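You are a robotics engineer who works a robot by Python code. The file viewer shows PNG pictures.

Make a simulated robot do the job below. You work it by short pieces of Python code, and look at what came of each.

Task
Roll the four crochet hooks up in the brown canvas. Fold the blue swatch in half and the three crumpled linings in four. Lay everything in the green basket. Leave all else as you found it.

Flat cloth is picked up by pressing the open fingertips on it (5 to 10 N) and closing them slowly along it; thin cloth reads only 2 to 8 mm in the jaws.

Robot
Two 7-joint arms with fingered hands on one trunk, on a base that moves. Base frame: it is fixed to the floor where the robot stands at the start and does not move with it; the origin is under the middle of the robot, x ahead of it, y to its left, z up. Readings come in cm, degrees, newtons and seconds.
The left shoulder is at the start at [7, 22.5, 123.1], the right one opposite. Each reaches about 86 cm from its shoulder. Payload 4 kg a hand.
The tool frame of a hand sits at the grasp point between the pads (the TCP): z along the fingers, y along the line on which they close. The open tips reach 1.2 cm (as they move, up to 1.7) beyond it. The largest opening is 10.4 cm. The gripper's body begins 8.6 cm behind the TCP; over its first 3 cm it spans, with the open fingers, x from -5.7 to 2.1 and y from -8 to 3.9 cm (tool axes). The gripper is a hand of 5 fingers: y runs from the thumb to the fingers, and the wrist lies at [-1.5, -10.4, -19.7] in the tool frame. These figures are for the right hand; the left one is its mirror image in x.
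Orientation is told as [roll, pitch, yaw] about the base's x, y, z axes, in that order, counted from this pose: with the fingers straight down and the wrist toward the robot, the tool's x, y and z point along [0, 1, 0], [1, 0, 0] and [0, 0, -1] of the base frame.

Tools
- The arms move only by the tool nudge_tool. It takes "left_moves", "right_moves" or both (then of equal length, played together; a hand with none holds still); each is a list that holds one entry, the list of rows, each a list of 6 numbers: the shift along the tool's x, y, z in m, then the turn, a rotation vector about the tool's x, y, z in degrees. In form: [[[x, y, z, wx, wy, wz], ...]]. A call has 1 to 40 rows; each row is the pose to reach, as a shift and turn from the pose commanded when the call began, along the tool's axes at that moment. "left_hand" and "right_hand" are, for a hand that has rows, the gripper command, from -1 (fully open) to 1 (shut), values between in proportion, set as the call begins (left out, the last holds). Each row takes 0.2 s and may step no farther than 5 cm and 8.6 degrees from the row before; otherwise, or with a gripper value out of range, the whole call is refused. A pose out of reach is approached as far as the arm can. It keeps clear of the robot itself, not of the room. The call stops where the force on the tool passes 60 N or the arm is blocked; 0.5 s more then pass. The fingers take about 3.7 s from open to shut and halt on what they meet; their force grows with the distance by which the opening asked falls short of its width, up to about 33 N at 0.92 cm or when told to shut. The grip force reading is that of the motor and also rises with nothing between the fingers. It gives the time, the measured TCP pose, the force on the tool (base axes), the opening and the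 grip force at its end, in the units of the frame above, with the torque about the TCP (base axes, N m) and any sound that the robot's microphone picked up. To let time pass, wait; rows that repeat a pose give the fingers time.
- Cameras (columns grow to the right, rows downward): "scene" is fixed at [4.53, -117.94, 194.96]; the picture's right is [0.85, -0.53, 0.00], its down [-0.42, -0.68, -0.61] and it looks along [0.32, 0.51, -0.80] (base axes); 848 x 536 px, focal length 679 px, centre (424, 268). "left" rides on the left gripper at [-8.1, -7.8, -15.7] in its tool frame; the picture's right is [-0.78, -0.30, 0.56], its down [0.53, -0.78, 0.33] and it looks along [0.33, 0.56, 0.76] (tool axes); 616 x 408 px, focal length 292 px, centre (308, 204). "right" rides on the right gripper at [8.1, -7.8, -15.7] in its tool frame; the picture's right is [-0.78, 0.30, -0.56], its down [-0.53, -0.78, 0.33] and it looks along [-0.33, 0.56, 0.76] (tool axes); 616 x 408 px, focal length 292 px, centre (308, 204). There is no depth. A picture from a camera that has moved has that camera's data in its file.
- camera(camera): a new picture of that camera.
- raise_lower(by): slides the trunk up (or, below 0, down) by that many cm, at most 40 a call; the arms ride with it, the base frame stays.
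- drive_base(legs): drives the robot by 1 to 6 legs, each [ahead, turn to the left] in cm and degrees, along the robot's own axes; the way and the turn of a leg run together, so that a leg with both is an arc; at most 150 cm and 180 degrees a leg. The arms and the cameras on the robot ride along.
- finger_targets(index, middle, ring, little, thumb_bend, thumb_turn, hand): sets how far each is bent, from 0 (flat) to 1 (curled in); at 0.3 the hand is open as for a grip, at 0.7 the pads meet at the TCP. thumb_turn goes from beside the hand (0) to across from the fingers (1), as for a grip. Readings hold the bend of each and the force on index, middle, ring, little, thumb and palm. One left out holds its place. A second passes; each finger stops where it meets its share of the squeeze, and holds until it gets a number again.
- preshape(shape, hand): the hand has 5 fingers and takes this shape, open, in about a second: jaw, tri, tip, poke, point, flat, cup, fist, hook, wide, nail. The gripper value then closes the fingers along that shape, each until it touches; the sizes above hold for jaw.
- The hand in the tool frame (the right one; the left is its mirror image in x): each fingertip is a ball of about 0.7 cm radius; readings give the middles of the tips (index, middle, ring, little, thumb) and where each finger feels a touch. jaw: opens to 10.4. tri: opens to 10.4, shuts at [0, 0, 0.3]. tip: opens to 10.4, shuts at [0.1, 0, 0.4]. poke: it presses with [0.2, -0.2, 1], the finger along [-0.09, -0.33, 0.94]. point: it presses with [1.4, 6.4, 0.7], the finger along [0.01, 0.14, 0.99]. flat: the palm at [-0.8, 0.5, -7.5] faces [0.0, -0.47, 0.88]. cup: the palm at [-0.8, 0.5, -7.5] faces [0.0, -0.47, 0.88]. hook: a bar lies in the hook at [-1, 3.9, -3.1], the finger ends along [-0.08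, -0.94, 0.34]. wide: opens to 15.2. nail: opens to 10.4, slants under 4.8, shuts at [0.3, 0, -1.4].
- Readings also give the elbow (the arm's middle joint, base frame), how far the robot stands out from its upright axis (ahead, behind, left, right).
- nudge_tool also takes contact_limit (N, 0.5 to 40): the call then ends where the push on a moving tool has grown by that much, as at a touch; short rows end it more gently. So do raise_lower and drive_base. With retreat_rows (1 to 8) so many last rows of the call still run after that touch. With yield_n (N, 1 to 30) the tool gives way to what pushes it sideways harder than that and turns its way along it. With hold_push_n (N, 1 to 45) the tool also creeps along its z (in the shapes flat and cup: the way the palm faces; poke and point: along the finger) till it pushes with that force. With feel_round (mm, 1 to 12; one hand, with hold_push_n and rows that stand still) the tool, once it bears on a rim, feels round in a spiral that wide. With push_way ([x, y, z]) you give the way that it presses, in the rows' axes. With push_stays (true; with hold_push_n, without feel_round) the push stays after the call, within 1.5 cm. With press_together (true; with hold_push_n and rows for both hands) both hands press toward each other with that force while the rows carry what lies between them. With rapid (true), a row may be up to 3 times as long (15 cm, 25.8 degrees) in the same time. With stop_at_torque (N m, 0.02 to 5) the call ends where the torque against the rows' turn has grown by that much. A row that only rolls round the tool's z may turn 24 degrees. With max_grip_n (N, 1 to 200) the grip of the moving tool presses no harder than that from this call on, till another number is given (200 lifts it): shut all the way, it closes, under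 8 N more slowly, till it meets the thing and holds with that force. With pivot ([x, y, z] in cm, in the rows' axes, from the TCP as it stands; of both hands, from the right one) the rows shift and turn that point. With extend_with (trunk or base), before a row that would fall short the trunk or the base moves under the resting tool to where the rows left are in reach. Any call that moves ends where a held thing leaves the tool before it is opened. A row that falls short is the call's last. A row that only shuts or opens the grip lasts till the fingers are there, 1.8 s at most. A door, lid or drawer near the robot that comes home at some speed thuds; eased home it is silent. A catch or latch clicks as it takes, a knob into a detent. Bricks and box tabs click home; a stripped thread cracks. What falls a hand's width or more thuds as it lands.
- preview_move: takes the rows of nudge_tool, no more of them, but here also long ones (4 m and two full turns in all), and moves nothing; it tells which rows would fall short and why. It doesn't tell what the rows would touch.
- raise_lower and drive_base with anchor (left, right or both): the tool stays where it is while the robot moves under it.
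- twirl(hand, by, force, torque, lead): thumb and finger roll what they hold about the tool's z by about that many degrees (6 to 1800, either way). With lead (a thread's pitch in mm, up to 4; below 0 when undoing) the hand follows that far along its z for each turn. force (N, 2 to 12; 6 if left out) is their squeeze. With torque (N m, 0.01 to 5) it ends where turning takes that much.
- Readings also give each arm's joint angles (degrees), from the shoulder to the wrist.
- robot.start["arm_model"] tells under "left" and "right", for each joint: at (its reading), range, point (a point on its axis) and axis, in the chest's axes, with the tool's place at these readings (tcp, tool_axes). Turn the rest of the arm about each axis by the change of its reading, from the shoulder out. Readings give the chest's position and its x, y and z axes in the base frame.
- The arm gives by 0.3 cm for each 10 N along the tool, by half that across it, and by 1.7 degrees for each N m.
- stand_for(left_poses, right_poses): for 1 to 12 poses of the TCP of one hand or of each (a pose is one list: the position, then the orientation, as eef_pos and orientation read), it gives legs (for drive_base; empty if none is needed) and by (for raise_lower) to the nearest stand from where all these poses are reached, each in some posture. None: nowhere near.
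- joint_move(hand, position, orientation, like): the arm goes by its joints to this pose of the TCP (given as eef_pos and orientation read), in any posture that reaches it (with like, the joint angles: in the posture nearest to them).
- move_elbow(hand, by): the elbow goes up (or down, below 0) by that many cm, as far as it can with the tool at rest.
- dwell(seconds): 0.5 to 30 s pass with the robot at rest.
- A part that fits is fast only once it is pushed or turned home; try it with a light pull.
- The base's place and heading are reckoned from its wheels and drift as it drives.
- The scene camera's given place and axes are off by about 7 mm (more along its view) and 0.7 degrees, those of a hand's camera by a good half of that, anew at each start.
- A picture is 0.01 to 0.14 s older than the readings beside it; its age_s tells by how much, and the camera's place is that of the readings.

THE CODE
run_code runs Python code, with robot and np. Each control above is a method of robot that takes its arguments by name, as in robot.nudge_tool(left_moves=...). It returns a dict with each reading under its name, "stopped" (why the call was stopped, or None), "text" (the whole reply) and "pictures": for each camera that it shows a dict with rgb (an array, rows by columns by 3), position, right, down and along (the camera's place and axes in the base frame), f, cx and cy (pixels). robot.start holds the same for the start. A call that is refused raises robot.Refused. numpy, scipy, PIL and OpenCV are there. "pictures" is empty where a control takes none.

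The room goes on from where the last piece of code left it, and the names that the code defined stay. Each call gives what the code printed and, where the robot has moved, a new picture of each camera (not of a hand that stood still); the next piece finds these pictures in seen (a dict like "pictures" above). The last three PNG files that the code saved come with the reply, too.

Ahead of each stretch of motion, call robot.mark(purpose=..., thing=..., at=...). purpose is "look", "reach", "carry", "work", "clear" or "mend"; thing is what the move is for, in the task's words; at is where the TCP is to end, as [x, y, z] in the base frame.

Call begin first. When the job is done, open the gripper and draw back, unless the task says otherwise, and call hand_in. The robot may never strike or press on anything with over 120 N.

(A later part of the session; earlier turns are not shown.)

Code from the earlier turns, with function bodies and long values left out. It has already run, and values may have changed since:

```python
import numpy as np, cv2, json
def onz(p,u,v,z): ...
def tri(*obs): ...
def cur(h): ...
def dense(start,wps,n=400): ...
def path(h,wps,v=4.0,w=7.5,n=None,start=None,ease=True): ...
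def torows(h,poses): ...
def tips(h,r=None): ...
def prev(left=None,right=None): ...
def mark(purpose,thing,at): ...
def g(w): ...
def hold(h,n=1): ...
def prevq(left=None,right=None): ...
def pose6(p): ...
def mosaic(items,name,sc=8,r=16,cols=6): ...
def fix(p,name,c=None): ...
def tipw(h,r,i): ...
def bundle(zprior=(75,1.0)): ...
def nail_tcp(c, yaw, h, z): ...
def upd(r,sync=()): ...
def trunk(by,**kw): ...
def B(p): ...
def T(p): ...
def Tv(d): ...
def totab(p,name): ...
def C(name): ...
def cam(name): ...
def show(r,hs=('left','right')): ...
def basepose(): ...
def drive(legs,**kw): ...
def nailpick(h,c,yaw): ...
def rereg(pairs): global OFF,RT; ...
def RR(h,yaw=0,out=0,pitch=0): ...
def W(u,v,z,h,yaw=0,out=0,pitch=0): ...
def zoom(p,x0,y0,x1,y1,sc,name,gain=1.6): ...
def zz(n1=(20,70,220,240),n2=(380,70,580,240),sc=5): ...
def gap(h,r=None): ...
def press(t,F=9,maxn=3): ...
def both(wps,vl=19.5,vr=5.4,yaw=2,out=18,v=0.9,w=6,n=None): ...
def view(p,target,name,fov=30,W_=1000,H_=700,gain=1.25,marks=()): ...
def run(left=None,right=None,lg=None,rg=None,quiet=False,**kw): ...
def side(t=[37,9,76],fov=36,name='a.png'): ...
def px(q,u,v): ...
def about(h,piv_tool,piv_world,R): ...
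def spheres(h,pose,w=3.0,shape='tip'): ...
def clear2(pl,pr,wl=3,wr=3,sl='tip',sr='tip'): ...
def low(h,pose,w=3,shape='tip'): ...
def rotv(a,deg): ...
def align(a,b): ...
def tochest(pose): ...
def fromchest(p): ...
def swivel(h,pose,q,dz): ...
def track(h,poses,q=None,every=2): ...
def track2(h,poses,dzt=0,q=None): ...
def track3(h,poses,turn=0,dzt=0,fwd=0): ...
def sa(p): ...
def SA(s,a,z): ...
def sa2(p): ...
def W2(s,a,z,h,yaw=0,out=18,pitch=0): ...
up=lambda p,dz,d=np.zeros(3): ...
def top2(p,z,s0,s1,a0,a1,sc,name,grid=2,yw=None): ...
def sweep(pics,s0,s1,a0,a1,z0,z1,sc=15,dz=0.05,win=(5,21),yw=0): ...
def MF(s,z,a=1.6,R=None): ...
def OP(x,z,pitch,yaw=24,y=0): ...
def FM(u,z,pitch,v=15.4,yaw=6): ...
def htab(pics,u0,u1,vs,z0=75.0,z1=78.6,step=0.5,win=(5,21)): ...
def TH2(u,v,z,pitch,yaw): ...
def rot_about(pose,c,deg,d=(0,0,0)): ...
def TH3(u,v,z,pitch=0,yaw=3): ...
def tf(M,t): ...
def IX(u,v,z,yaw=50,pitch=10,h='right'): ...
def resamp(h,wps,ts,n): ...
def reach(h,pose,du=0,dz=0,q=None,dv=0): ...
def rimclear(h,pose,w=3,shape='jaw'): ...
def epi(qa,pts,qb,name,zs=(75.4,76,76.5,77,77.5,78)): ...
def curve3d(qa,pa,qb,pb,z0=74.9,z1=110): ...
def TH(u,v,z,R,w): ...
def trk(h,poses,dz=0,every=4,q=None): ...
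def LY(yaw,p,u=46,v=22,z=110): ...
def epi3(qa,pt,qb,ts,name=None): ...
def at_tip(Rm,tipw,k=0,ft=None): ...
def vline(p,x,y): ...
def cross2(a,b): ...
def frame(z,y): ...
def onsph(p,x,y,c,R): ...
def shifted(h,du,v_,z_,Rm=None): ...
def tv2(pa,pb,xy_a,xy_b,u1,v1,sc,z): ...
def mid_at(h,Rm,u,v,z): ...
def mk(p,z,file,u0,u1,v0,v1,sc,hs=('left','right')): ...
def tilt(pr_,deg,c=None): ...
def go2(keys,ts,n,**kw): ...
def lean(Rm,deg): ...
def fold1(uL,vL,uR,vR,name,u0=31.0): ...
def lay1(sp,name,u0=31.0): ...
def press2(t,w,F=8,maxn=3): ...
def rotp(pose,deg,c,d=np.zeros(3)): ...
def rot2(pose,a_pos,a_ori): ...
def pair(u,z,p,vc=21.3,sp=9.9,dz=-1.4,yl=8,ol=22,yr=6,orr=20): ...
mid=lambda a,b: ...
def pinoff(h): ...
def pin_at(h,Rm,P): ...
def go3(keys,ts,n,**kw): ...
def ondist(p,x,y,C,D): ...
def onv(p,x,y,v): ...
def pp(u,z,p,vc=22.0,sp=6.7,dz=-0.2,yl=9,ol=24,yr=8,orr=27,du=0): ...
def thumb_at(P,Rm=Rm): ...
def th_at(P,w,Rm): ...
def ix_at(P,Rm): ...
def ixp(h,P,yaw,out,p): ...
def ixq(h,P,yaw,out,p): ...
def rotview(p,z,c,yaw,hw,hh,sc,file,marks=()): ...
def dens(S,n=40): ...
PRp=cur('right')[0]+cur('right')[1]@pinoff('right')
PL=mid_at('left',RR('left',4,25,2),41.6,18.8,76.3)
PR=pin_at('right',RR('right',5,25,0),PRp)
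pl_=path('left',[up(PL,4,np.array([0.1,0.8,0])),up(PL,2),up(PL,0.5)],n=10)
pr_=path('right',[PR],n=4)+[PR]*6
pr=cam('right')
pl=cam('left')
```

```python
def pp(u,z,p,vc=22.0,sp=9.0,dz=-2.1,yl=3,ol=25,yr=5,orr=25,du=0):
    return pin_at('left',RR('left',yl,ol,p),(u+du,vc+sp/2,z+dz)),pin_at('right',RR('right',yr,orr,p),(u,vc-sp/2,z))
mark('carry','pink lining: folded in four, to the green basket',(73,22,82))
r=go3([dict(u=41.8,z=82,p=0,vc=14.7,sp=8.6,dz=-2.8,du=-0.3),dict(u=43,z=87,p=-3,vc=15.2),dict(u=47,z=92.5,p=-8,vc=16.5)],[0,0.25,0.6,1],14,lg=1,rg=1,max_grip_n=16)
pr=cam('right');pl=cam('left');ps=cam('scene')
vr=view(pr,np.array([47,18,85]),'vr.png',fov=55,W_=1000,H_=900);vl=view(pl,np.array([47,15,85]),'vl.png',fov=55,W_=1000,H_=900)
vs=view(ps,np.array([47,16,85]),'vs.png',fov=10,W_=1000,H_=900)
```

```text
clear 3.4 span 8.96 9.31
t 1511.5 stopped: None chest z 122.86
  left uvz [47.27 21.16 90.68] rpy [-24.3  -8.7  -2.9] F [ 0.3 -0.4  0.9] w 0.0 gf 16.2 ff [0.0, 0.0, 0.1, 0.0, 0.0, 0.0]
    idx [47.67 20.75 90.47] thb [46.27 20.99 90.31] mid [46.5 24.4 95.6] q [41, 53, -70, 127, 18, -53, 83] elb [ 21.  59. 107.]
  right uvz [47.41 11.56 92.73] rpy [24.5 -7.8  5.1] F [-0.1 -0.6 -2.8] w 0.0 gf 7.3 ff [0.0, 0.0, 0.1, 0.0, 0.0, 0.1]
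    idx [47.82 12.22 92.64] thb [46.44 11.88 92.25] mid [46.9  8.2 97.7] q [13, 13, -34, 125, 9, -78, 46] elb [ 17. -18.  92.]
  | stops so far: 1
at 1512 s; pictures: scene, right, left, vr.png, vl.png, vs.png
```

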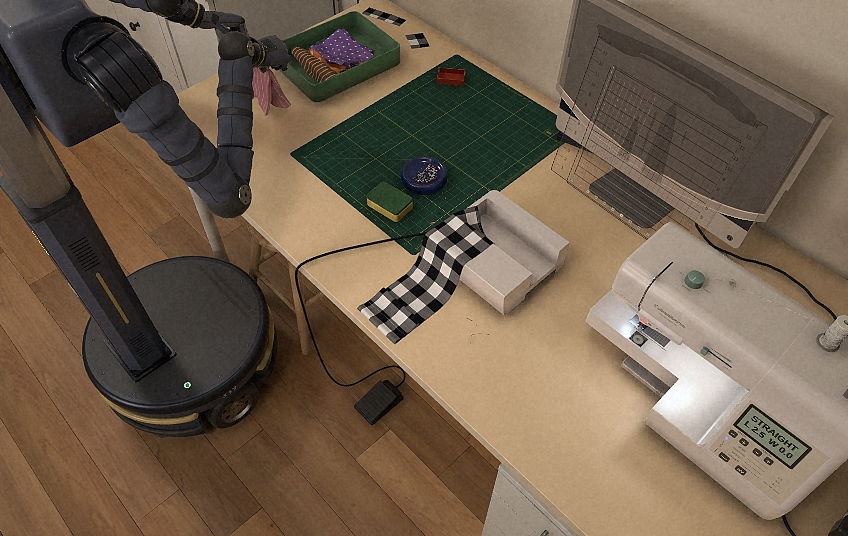

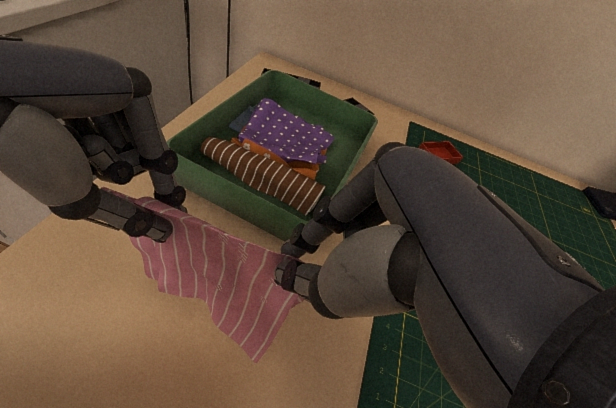

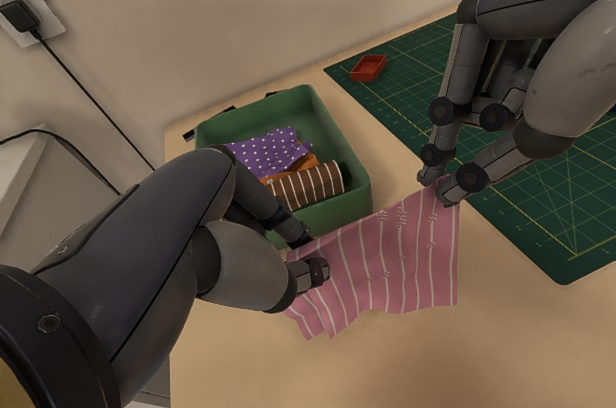

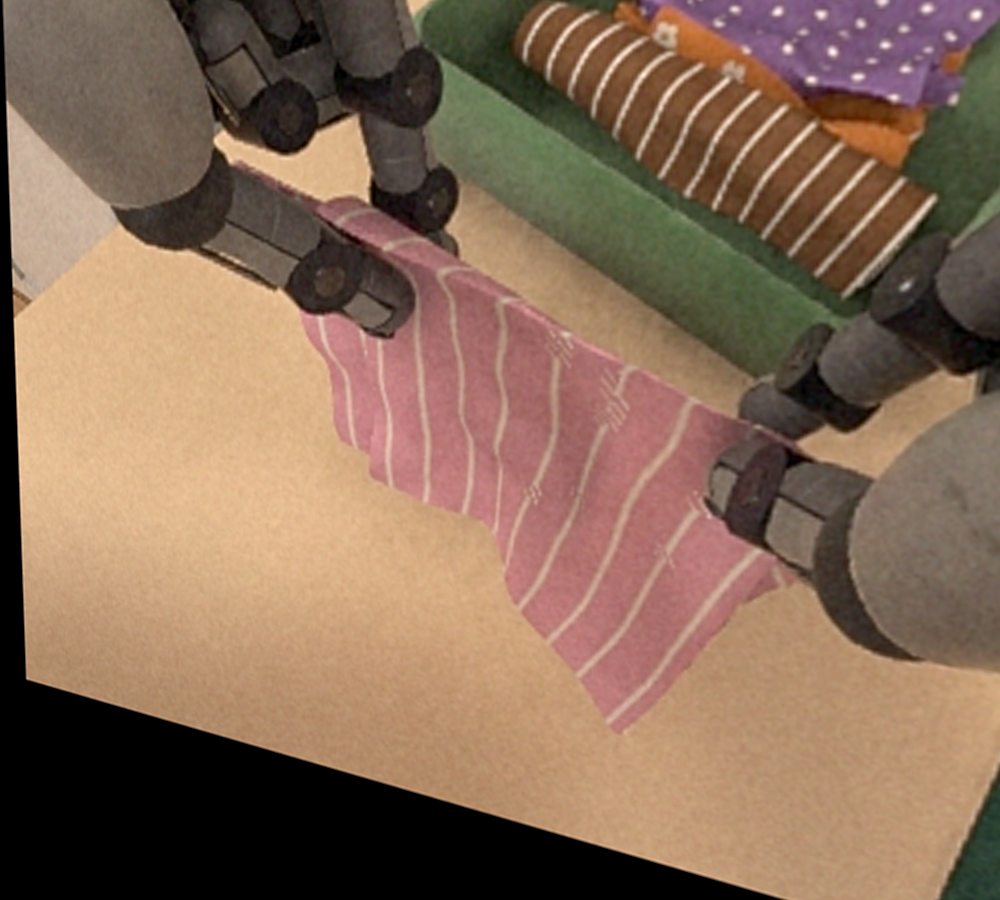

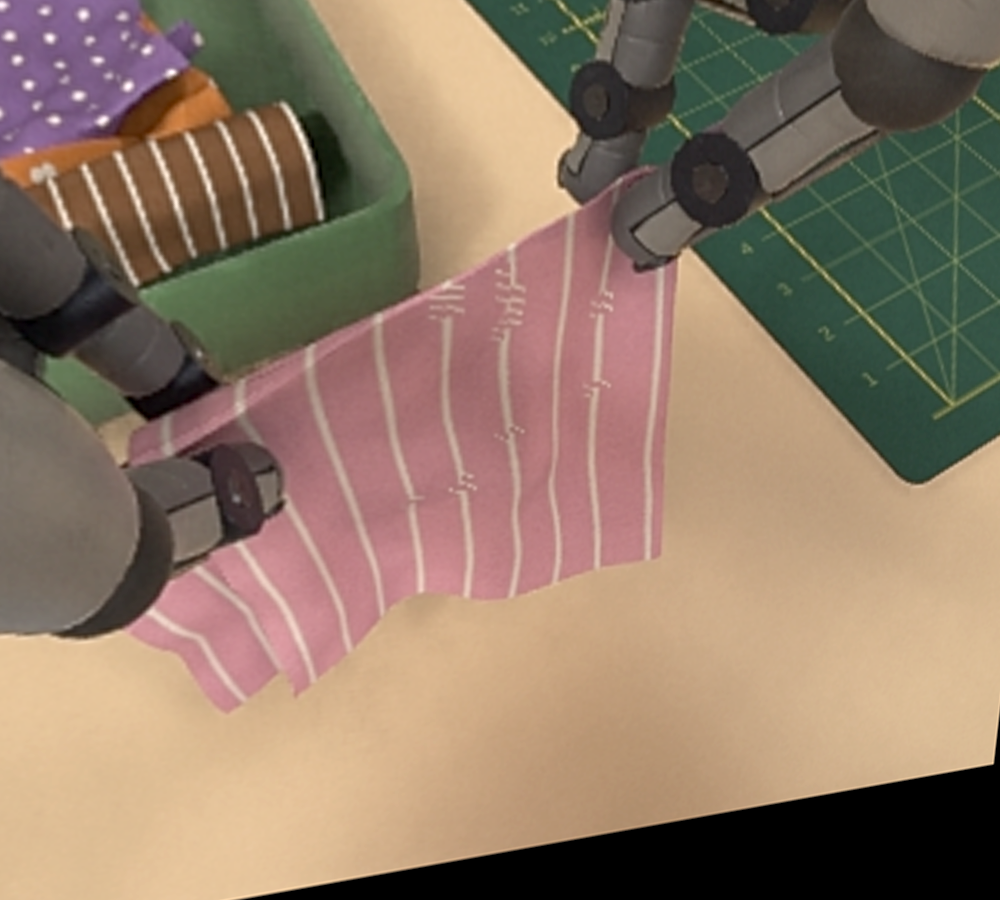

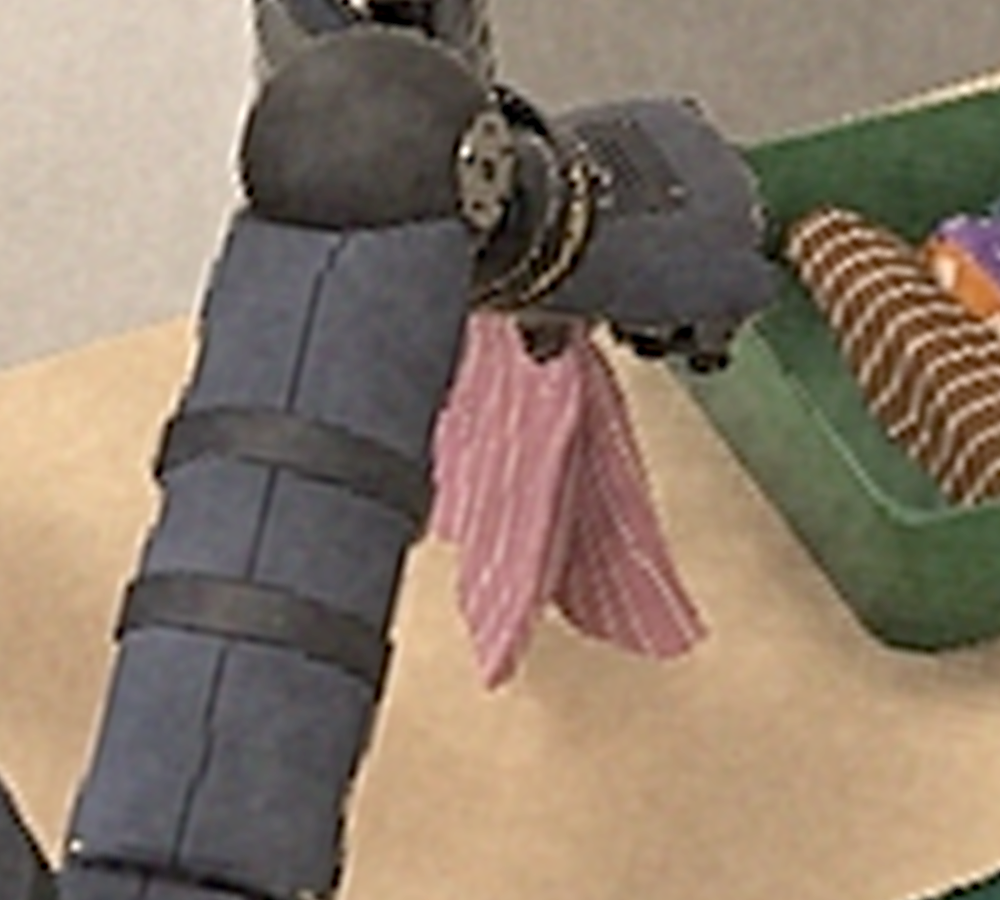

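```python
a=tri((vr,620,735),(vl,660,558));print('near closed',a,tri((vr,620,735),(vl,660,558),(vs,492,688)))
print('near top corner',tri((vr,372,478),(vl,297,698)))
print('near lower corner',tri((vr,340,440),(vl,228,714)))
print('near mid',tri((vr,497,533),(vl,420,593)))
C=np.array([47.2,10.2,93.7]);print(np.linalg.norm(a[0]-C))
for D in (13,13.6,14.2): print(D,ondist(vs,707,632,C,D))
for v in (9,10,11,12):print(onv(vs,707,632,v))
mk(pr,78.5,'t.png',58,92,8,36,30)
```

```text
near closed (array([43.91, 11.2 , 79.61]), [0.03, 0.03]) (array([44.05, 11.16, 79.61]), [0.18, 0.11, 0.28])
near top corner (array([45.72, 22.45, 79.15]), [0.1, 0.1])
near lower corner (array([46.25, 24.34, 78.97]), [0.03, 0.03])
near mid (array([46.74, 17.95, 79.18]), [0.06, 0.06])
14.503523709774813
13 [50.8  8.8 81.3]
13.6 [51.2  9.5 80.7]
14.2 [51.5 10.1 80.2]
[50.9  9.  81.1]
[51.5 10.  80.2]
[52.  11.  79.3]
[52.6 12.  78.4]
at 1512 s; pictures: t.png
```

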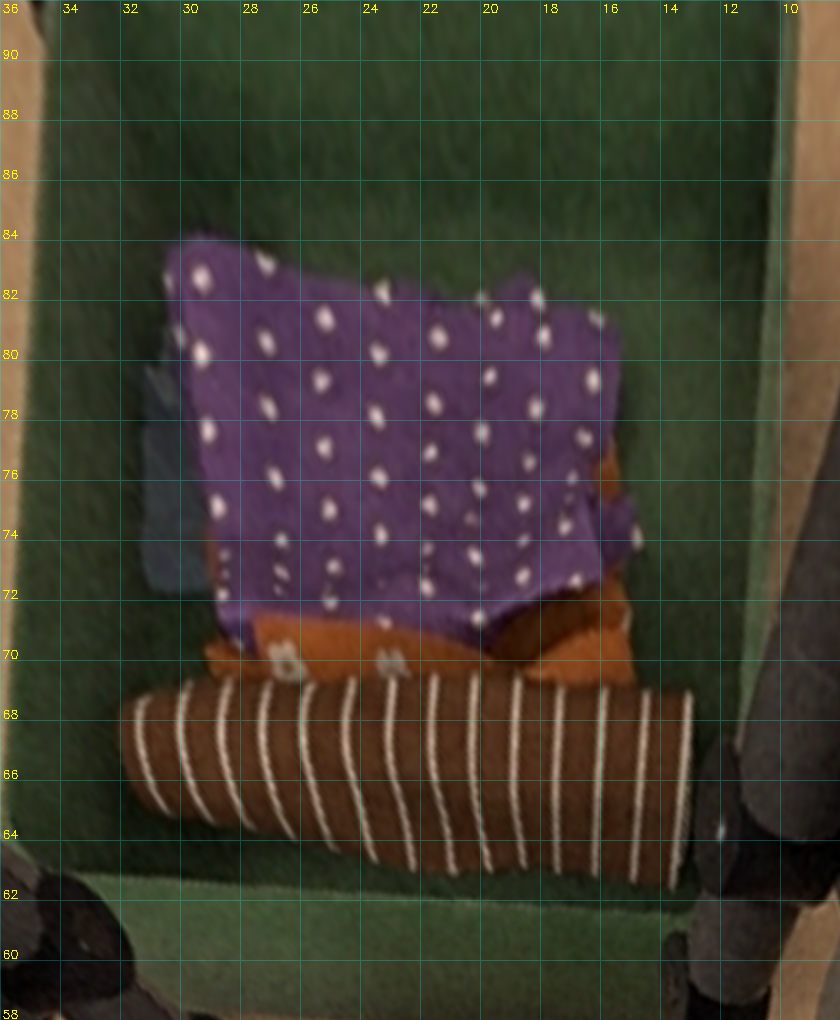

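```python
def K(u,z,p,th=None,vc=21.0):
    th=-p if th is None else th
    return dict(u=u,z=z,p=p,vc=vc,dz=-2.1*np.cos(np.radians(th)),du=2.1*np.sin(np.radians(th)))
lay=[K(83.8,93,-38,15),K(81.5,91,-39,20),K(78.6,88.8,-37,27),K(75.4,85.8,-32,36),K(72.7,83,-27,48),K(71.1,81.5,-24,58),K(70.7,81.0,-24,62)]
for k in lay:
    a,b=pp(**k);print(k['u'],reach('left',a,dz=-9)[:2],reach('right',b,dz=-9)[:2],rimclear('left',a,0,'tip'),rimclear('right',b,0,'tip'),clear2(a,b,0,0)[0])
a,b=pp(**K(83,102,-37,12));print(reach('left',a),reach('right',b))
```

```text
83.8 ([76, 22, -91, 44, 43, 2, 60], 0.0) ([60, -3, -34, 43, 18, -20, 27], 0.0) 10.1 11.9 3.8
81.5 ([67, 25, -76, 52, 26, -3, 63], 0.0) ([53, -2, -34, 52, 11, -22, 32], 0.0) 8.7 10.0 3.8
78.6 ([62, 29, -71, 60, 21, -7, 65], 0.0) ([47, 0, -33, 60, 8, -26, 34], 0.0) 6.7 8.1 3.8
75.4 ([60, 32, -73, 66, 24, -11, 65], 0.0) ([43, 1, -34, 67, 8, -32, 35], 0.0) 4.0 5.7 3.8
72.7 ([59, 34, -75, 69, 29, -14, 64], 0.0) ([39, 2, -34, 71, 9, -37, 36], 0.0) 1.7 3.0 3.8
71.1 ([59, 35, -76, 71, 32, -16, 62], 0.0) ([37, 2, -34, 73, 10, -39, 37], 0.0) 0.7 1.5 3.8
70.7 ([58, 35, -76, 72, 31, -16, 63], 0.0) ([36, 2, -34, 73, 9, -39, 37], 0.0) 0.4 1.0 3.8
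([75, 24, -88, 48, 44, -1, 58], 0.0, [37.0, 34.0, -8.0]) ([58, -3, -34, 46, 17, -23, 28], 0.0, [36.0, -20.0, -16.0])
at 1512 s; pictures: none, as the robot has not moved
```

```python
for k in lay[:4]:
    a,b=pp(**k);print(k['u'],reach('left',a)[:2],reach('right',b)[:2])
r=go3([K(55,96.5,-16,8,vc=18.5),K(68,99,-28,10,vc=20.5),K(79,100,-36,12),K(83.3,100.3,-38,13)],[0,0.24,0.56,0.84,1],20,lg=1,rg=1,max_grip_n=16)
if not r['stopped']:
    r=trunk(-7)
    show(r)
pr=cam('right');pl=cam('left');ps=cam('scene')
vr=view(pr,np.array([83,22,85]),'vr.png',fov=60,W_=1000,H_=900);vl=view(pl,np.array([83,21,85]),'vl.png',fov=60,W_=1000,H_=900)
vs=view(ps,np.array([80,21,83]),'vs.png',fov=10,W_=1000,H_=900)
```

```text
83.8 ([67, 11, -83, 21, 20, 15, 73], 0.0) ([61, -6, -45, 22, 21, -2, 33], 0.0)
81.5 ([59, 16, -66, 33, 7, 10, 69], 0.0) ([52, -5, -35, 35, 6, -6, 35], 0.0)
78.6 ([54, 20, -63, 43, 4, 5, 71], 0.0) ([45, -3, -33, 45, 2, -11, 37], 0.0)
75.4 ([52, 24, -68, 50, 8, 0, 72], 0.0) ([40, -1, -34, 52, 3, -17, 37], 0.0)
clear 3.7 span 9.16 9.25
t 1517.3 stopped: None chest z 122.82
  left uvz [83.71 25.71 99.18] rpy [-22.2 -38.7  -3.8] F [ 0.6 -1.   2.1] w 0.0 gf 16.1 ff [0.0, 0.0, 0.0, 0.0, 0.0, 0.1]
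    idx [84.16 25.3  99.19] thb [83.03 25.54 98.36] mid [ 80.6  29.  103.1] q [71, 23, -81, 47, 34, 0, 60] elb [ 36.  45. 113.]
  right uvz [ 83.4   16.02 100.63] rpy [ 21.4 -37.7   6.3] F [ 0.2  3.9 -2.5] w 0.0 gf 9.0 ff [0.0, 0.0, 0.0, 0.1, 0.0, 0.0]
    idx [ 83.89  16.43 100.61] thb [82.78 16.18 99.78] mid [ 80.5  12.7 104.6] q [61, 0, -44, 43, 16, -18, 40] elb [ 38.  -9. 108.]
  | stops so far: 1
t 1518.8 stopped: None chest z 115.9
  left uvz [83.63 25.81 92.28] rpy [-22.3 -38.6  -3.8] F [ 2.2 -0.2  1.6] w 0.0 gf 15.8 ff [0.0, 0.1, 0.0, 0.0, 0.1, 0.0]
    idx [84.08 25.4  92.29] thb [82.96 25.64 91.46] mid [80.5 29.1 96.2] q [71, 23, -82, 47, 33, 0, 61] elb [ 36.  45. 106.]
  right uvz [83.39 15.98 93.81] rpy [ 21.4 -37.8   6.3] F [ 0.5  1.7 -4.5] w 0.0 gf 7.2 ff [0.0, 0.0, 0.0, 0.1, 0.0, 0.0]
    idx [83.82 16.54 93.87] thb [82.69 16.23 92.92] mid [80.5 12.7 97.8] q [61, 0, -45, 43, 16, -18, 40] elb [ 38.  -9. 101.]
  | stops so far: 1
at 1519 s; pictures: scene, right, left, vr.png, vl.png, vs.png
```

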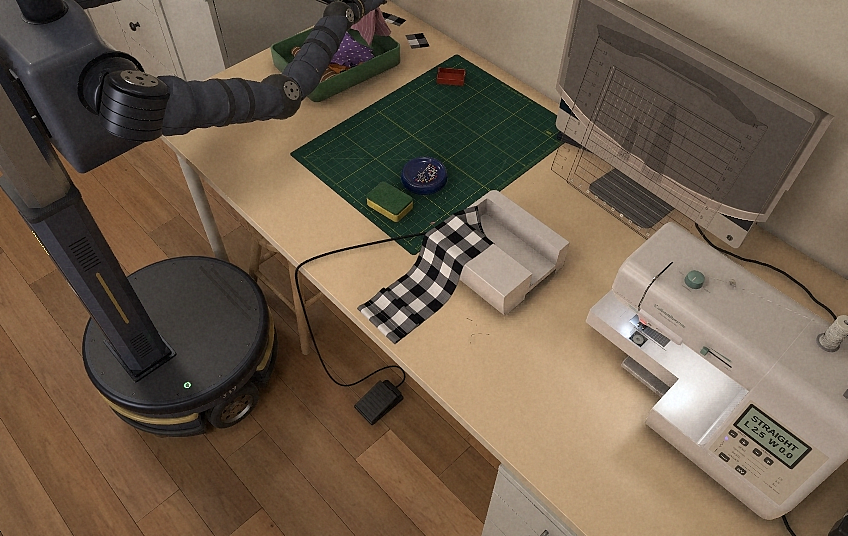

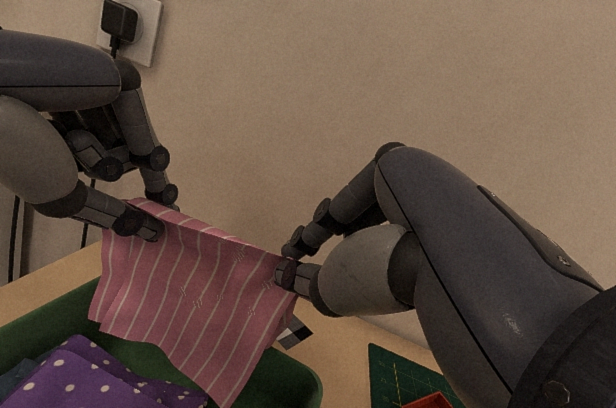

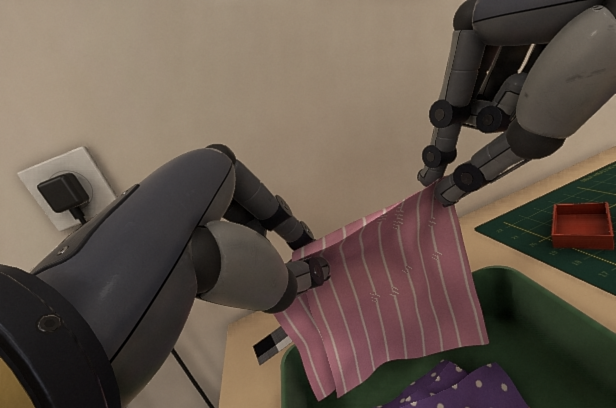

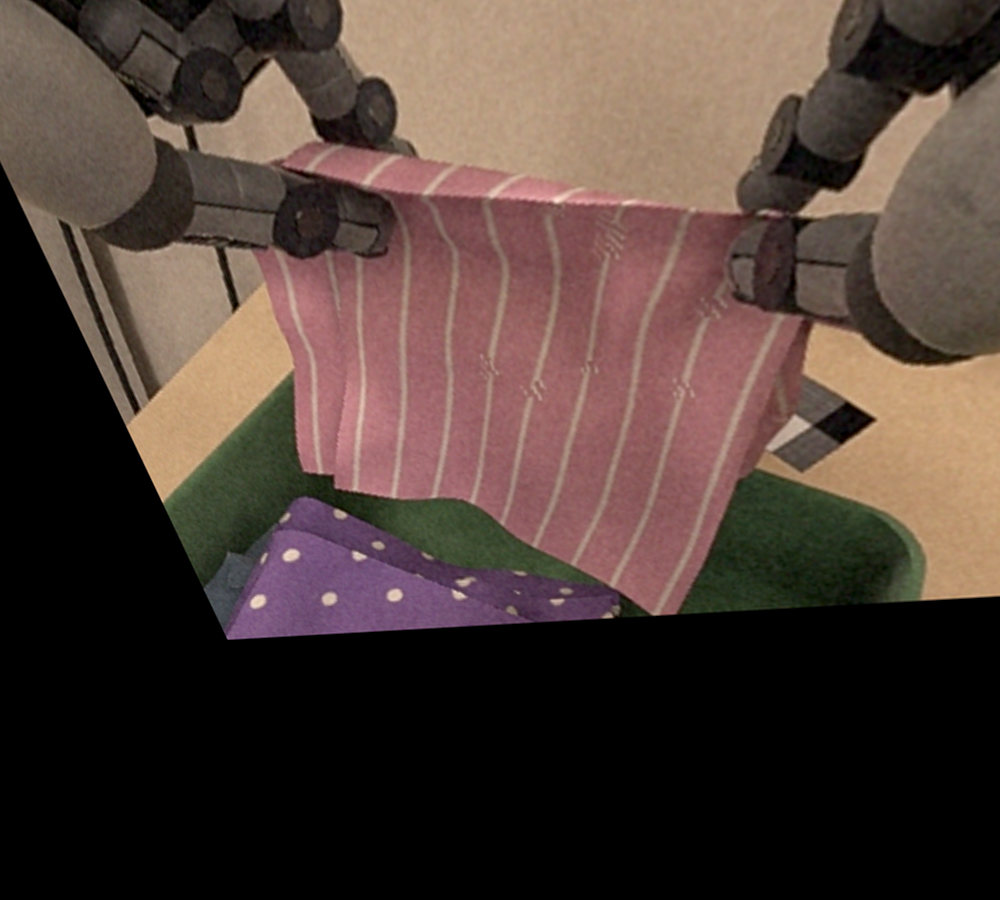

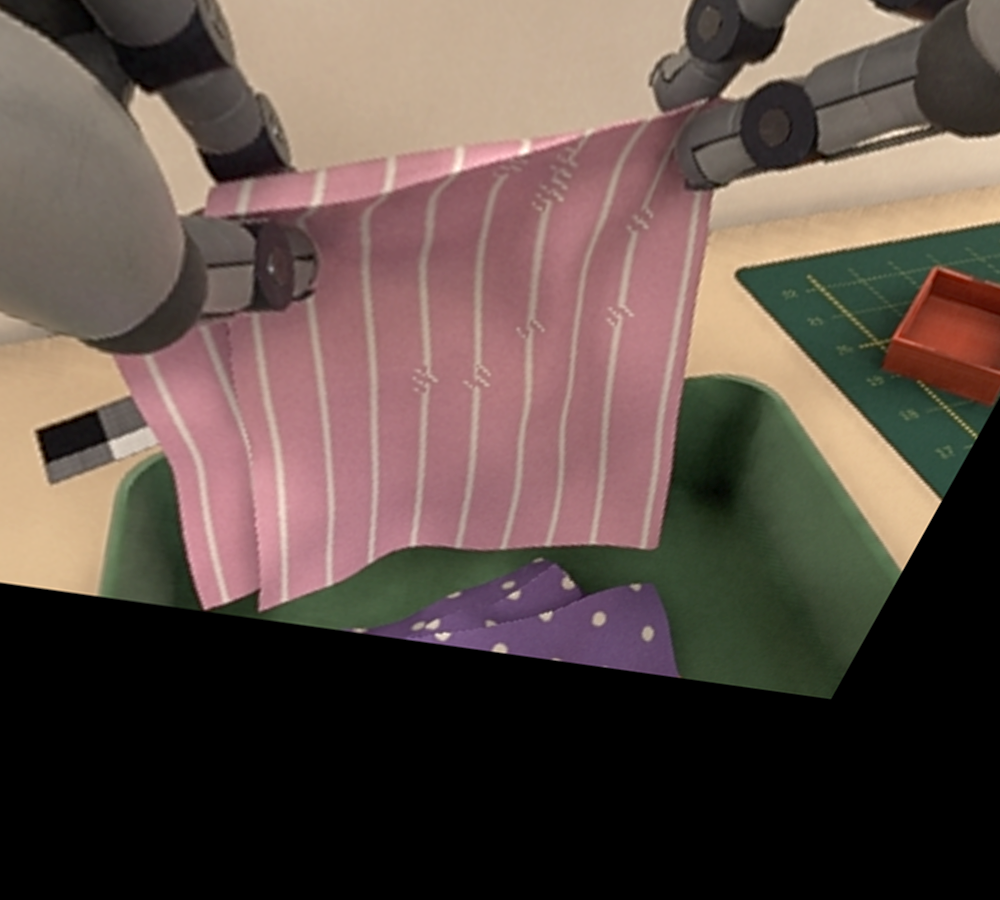

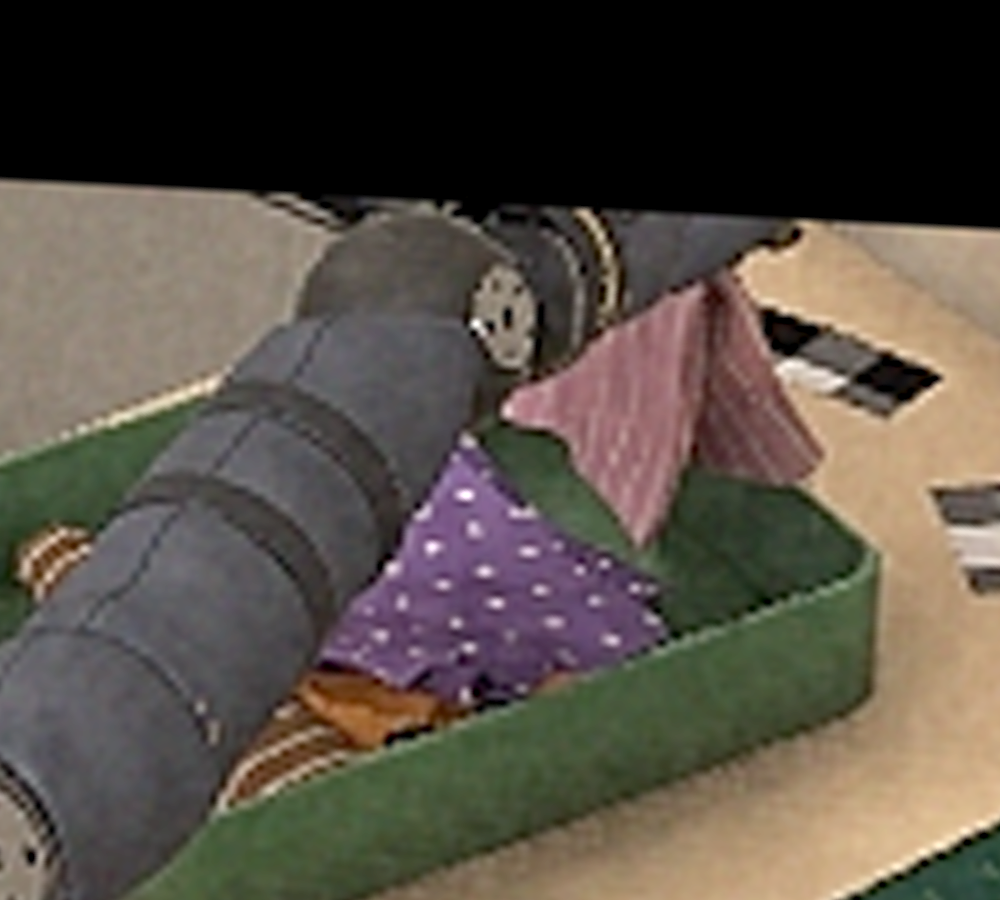

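```python
print('near closed',tri((vl,658,548),(vs,643,548)))
print('near top corner',tri((vr,335,487),(vl,260,610)))
print('near lower corner',tri((vr,300,470),(vl,205,610)))
print('near mid',tri((vr,472,503),(vl,413,546)))
print('far closed',[onv(vs,820,458,v).tolist() for v in (14,15,16)])
print('purple B',onz(vl,652,584,78.4),'low',onz(vl,548,560,78.3))
```

```text
near closed (array([82.53, 16.09, 80.34]), [0.21, 0.21])
near top corner (array([83.14, 28.14, 80.44]), [0.1, 0.1])
near lower corner (array([83.37, 29.63, 80.55]), [0.02, 0.02])
near mid (array([84.09, 23.47, 80.72]), [0.08, 0.08])
far closed [[88.9, 14.0, 83.0], [89.7, 15.0, 82.2], [90.5, 16.0, 81.3]]
purple B [82.36851692 16.07087946 78.4       ] low [84.27853395 18.99502595 78.3       ]
at 1519 s; pictures: none, as the robot has not moved
```

```python
r=go3([K(82.6,91.3,-39,15),K(80.3,90.3,-39,21),K(77.8,88.6,-37,28),K(75.3,86.2,-32,37)],[0,0.25,0.48,0.73,1],16,lg=1,rg=1,max_grip_n=16)
pr=cam('right');pl=cam('left');ps=cam('scene')
vr=view(pr,np.array([79,22,81]),'vr.png',fov=60,W_=1000,H_=800);vl=view(pl,np.array([79,21,81]),'vl.png',fov=60,W_=1000,H_=800)
vs=view(ps,np.array([80,21,81]),'vs.png',fov=9,W_=1000,H_=800)
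```

```text
clear 3.7 span 9.15 9.25
t 1524.6 stopped: None chest z 115.88
  left uvz [76.7  25.87 84.67] rpy [-22.7 -32.6  -3.6] F [-0.  -0.6  2.3] w 0.0 gf 16.1 ff [0.0, 0.0, 0.0, 0.0, 0.1, 0.1]
    idx [77.15 25.46 84.63] thb [75.94 25.7  83.93] mid [74.  29.1 88.9] q [55, 30, -66, 64, 28, -10, 54] elb [ 31.  49. 100.]
  right uvz [75.48 16.09 86.47] rpy [ 22.  -32.    5.7] F [ 0.3  2.4 -2.1] w 0.0 gf 7.1 ff [0.0, 0.0, 0.0, 0.0, 0.0, 0.0]
    idx [75.77 16.8  86.51] thb [74.66 16.37 85.72] mid [73.  12.8 90.7] q [44, 4, -40, 65, 5, -29, 44] elb [ 32. -12.  93.]
  | stops so far: 1
at 1525 s; pictures: scene, right, left, vr.png, vl.png, vs.png
```

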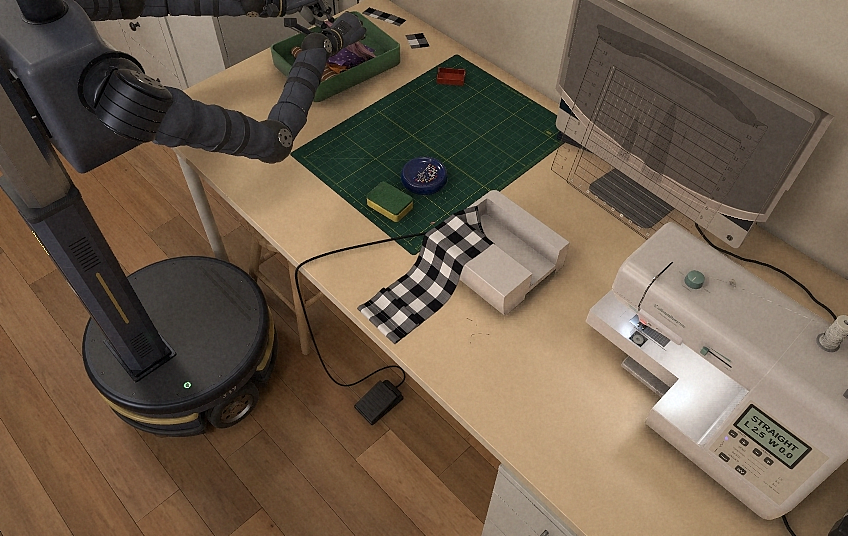

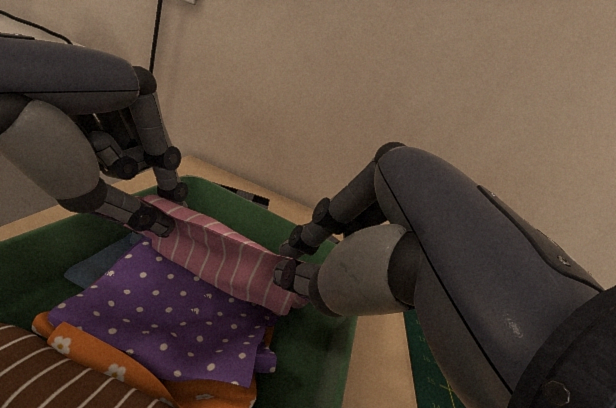

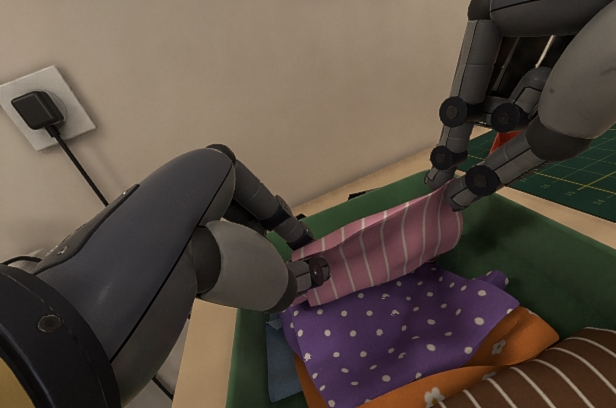

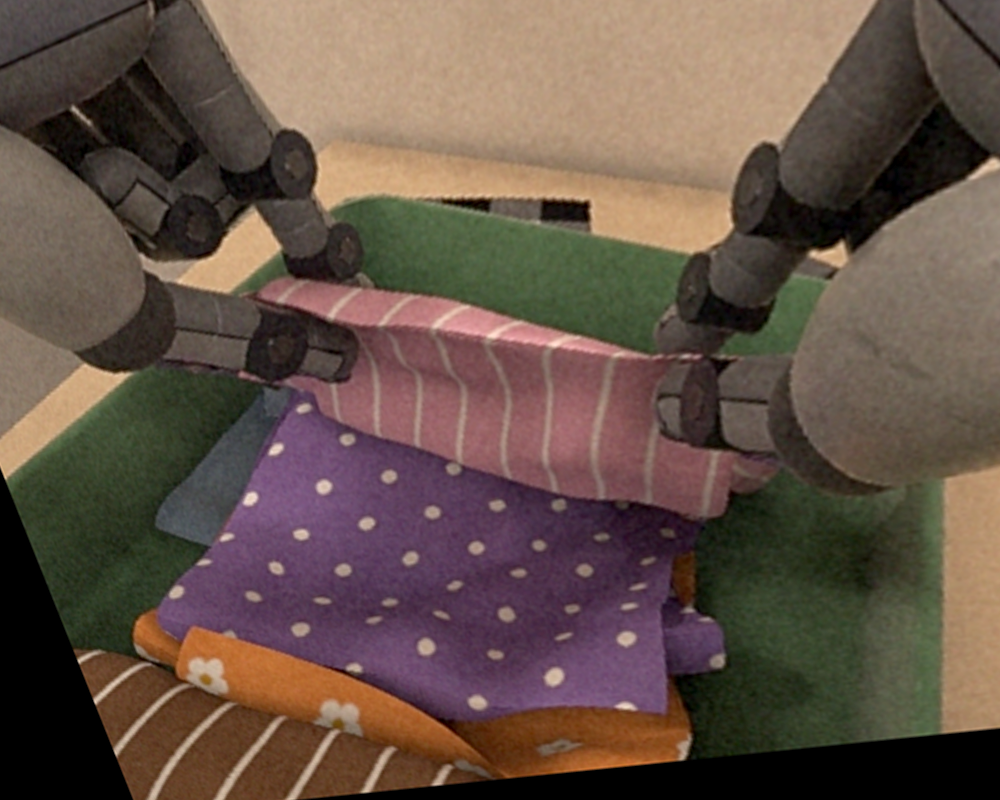

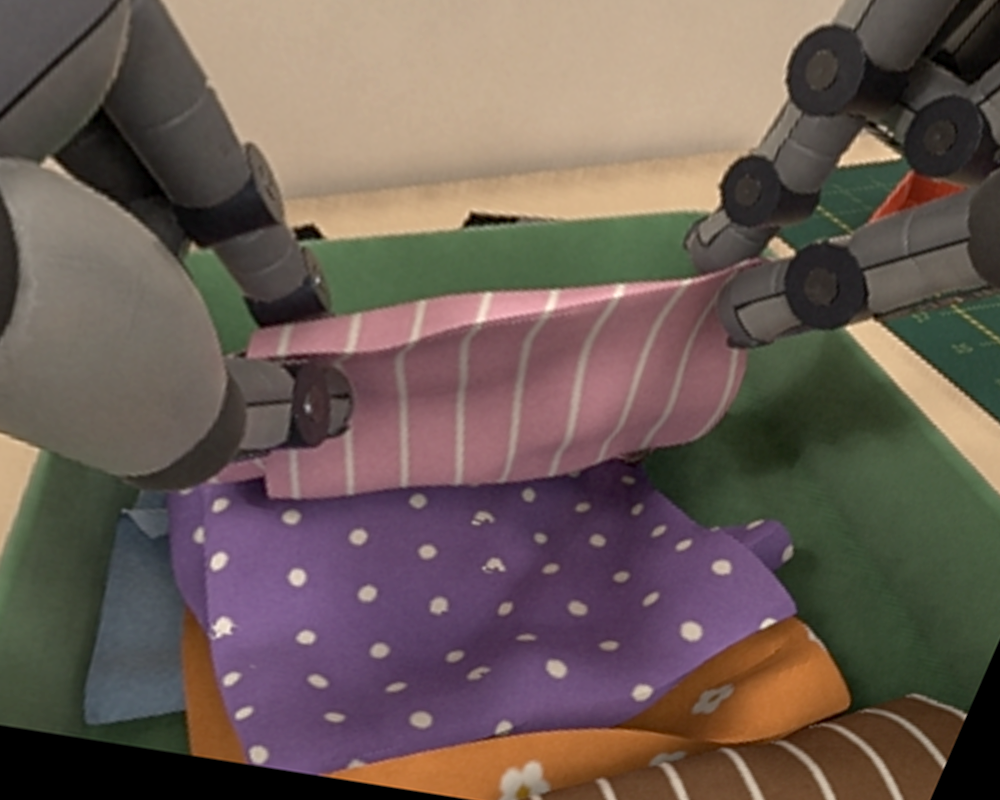

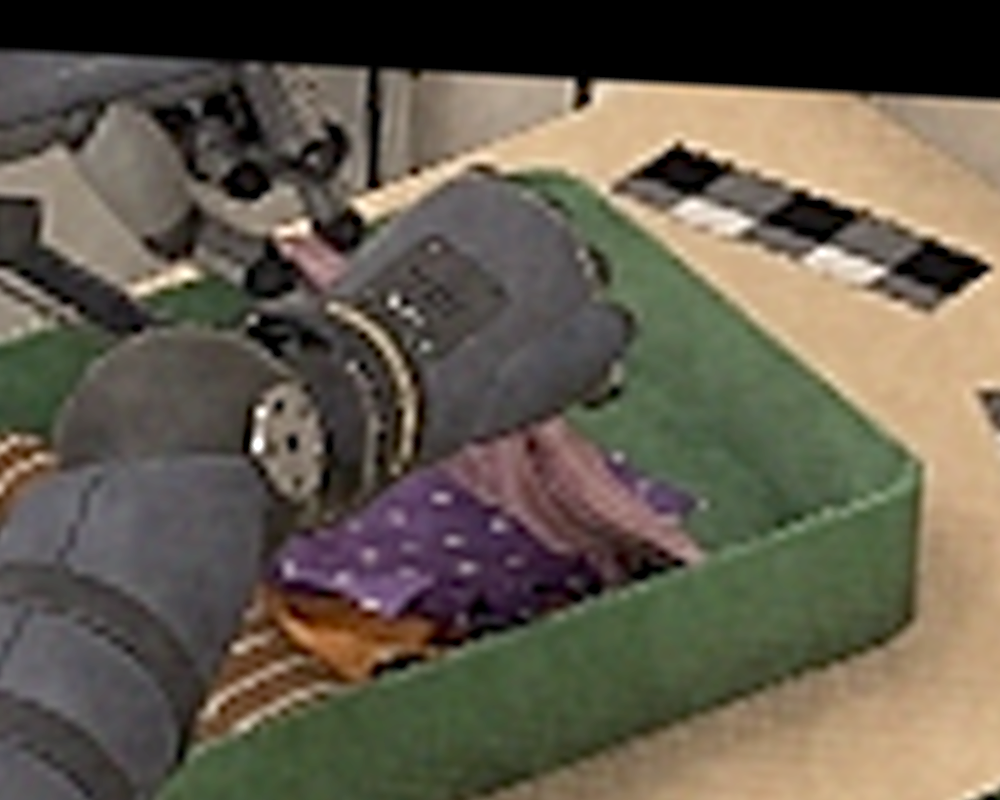

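```python
for z in (78,79,80): print(z,'far closed',onz(vs,702,557,z),'near',onz(vs,612,580,z),'purple tip',onz(vs,700,503,z))
print('vr bump',tri((vr,778,465),(vs,702,557)))
print('vr near closed lowest',tri((vr,720,518),(vl,700,437)),tri((vr,720,518),(vl,645,455)))
for u,z,p in [(69.5,81.6,-22),(68.5,81.6,-20),(68.5,82,-20),(68,81.6,-15)]:
    a,b=pp(**K(u,z,p,62));print(u,z,p,rimclear('left',a,0,'tip'),rimclear('right',b,0,'tip'),rimclear('left',a,3.6,'tip'),rimclear('right',b,3.6,'tip'),low('left',a,3.6))
```

```text
78 far closed [82.63644005 13.64916675 78.        ] near [79.56862764 14.29534207 78.        ] purple tip [84.38268196 16.07803293 78.        ]
79 far closed [81.7768096  12.53568031 79.        ] near [78.73523997 13.17632809 79.        ] purple tip [83.50811376 14.9437694  79.        ]
80 far closed [80.91717916 11.42219387 80.        ] near [77.90185231 12.05731412 80.        ] purple tip [82.63354556 13.80950588 80.        ]
vr bump (array([82.68, 13.79, 77.77]), [0.12, 0.12])
vr near closed lowest (array([78.2 , 15.27, 79.19]), [0.03, 0.03]) (array([81.77, 15.17, 75.56]), [0.0, 0.0])
69.5 81.6 -22 0.9 1.6 0.9 1.6 78.83
68.5 81.6 -20 1.0 1.6 1.0 1.6 78.9
68.5 82 -20 1.3 2.0 1.3 2.0 79.3
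68 81.6 -15 1.0 1.6 1.0 1.6 79.08
at 1525 s; pictures: none, as the robot has not moved
```

```python
r=go3([K(72.6,83.4,-27,48),K(70.6,81.8,-23,58),K(70.0,81.3,-22,62)],[0,0.45,0.82,1],10,lg=1,rg=1,max_grip_n=16)
pr=cam('right');pl=cam('left');ps=cam('scene')
vr=view(pr,np.array([75,22,80]),'vr.png',fov=60,W_=1000,H_=800);vl=view(pl,np.array([75,21,80]),'vl.png',fov=60,W_=1000,H_=800)
vs=view(ps,np.array([78,21,80]),'vs.png',fov=9,W_=1000,H_=800)
```

```text
clear 3.8 span 9.24 9.29
t 1527.2 stopped: None chest z 115.77
  left uvz [72.17 25.74 80.66] rpy [-23.5 -22.8  -3.1] F [1.3 0.3 1.8] w 0.0 gf 16.5 ff [0.1, 0.0, 0.1, 0.0, 0.0, 0.0]
    idx [72.61 25.33 80.55] thb [71.3  25.57 80.06] mid [70.2 29.  85.3] q [55, 34, -72, 71, 32, -17, 59] elb [ 30.  51. 100.]
  right uvz [70.37 16.   81.52] rpy [ 23.  -22.3   5.5] F [ 0.5  1.8 -2.2] w 0.0 gf 6.8 ff [0.0, 0.1, 0.1, 0.0, 0.1, 0.0]
    idx [70.65 16.71 81.52] thb [69.42 16.27 80.92] mid [68.6 12.7 86.2] q [38, 6, -41, 72, 10, -38, 45] elb [ 30. -13.  91.]
  | stops so far: 1
at 1527 s; pictures: scene, right, left, vr.png, vl.png, vs.png
```

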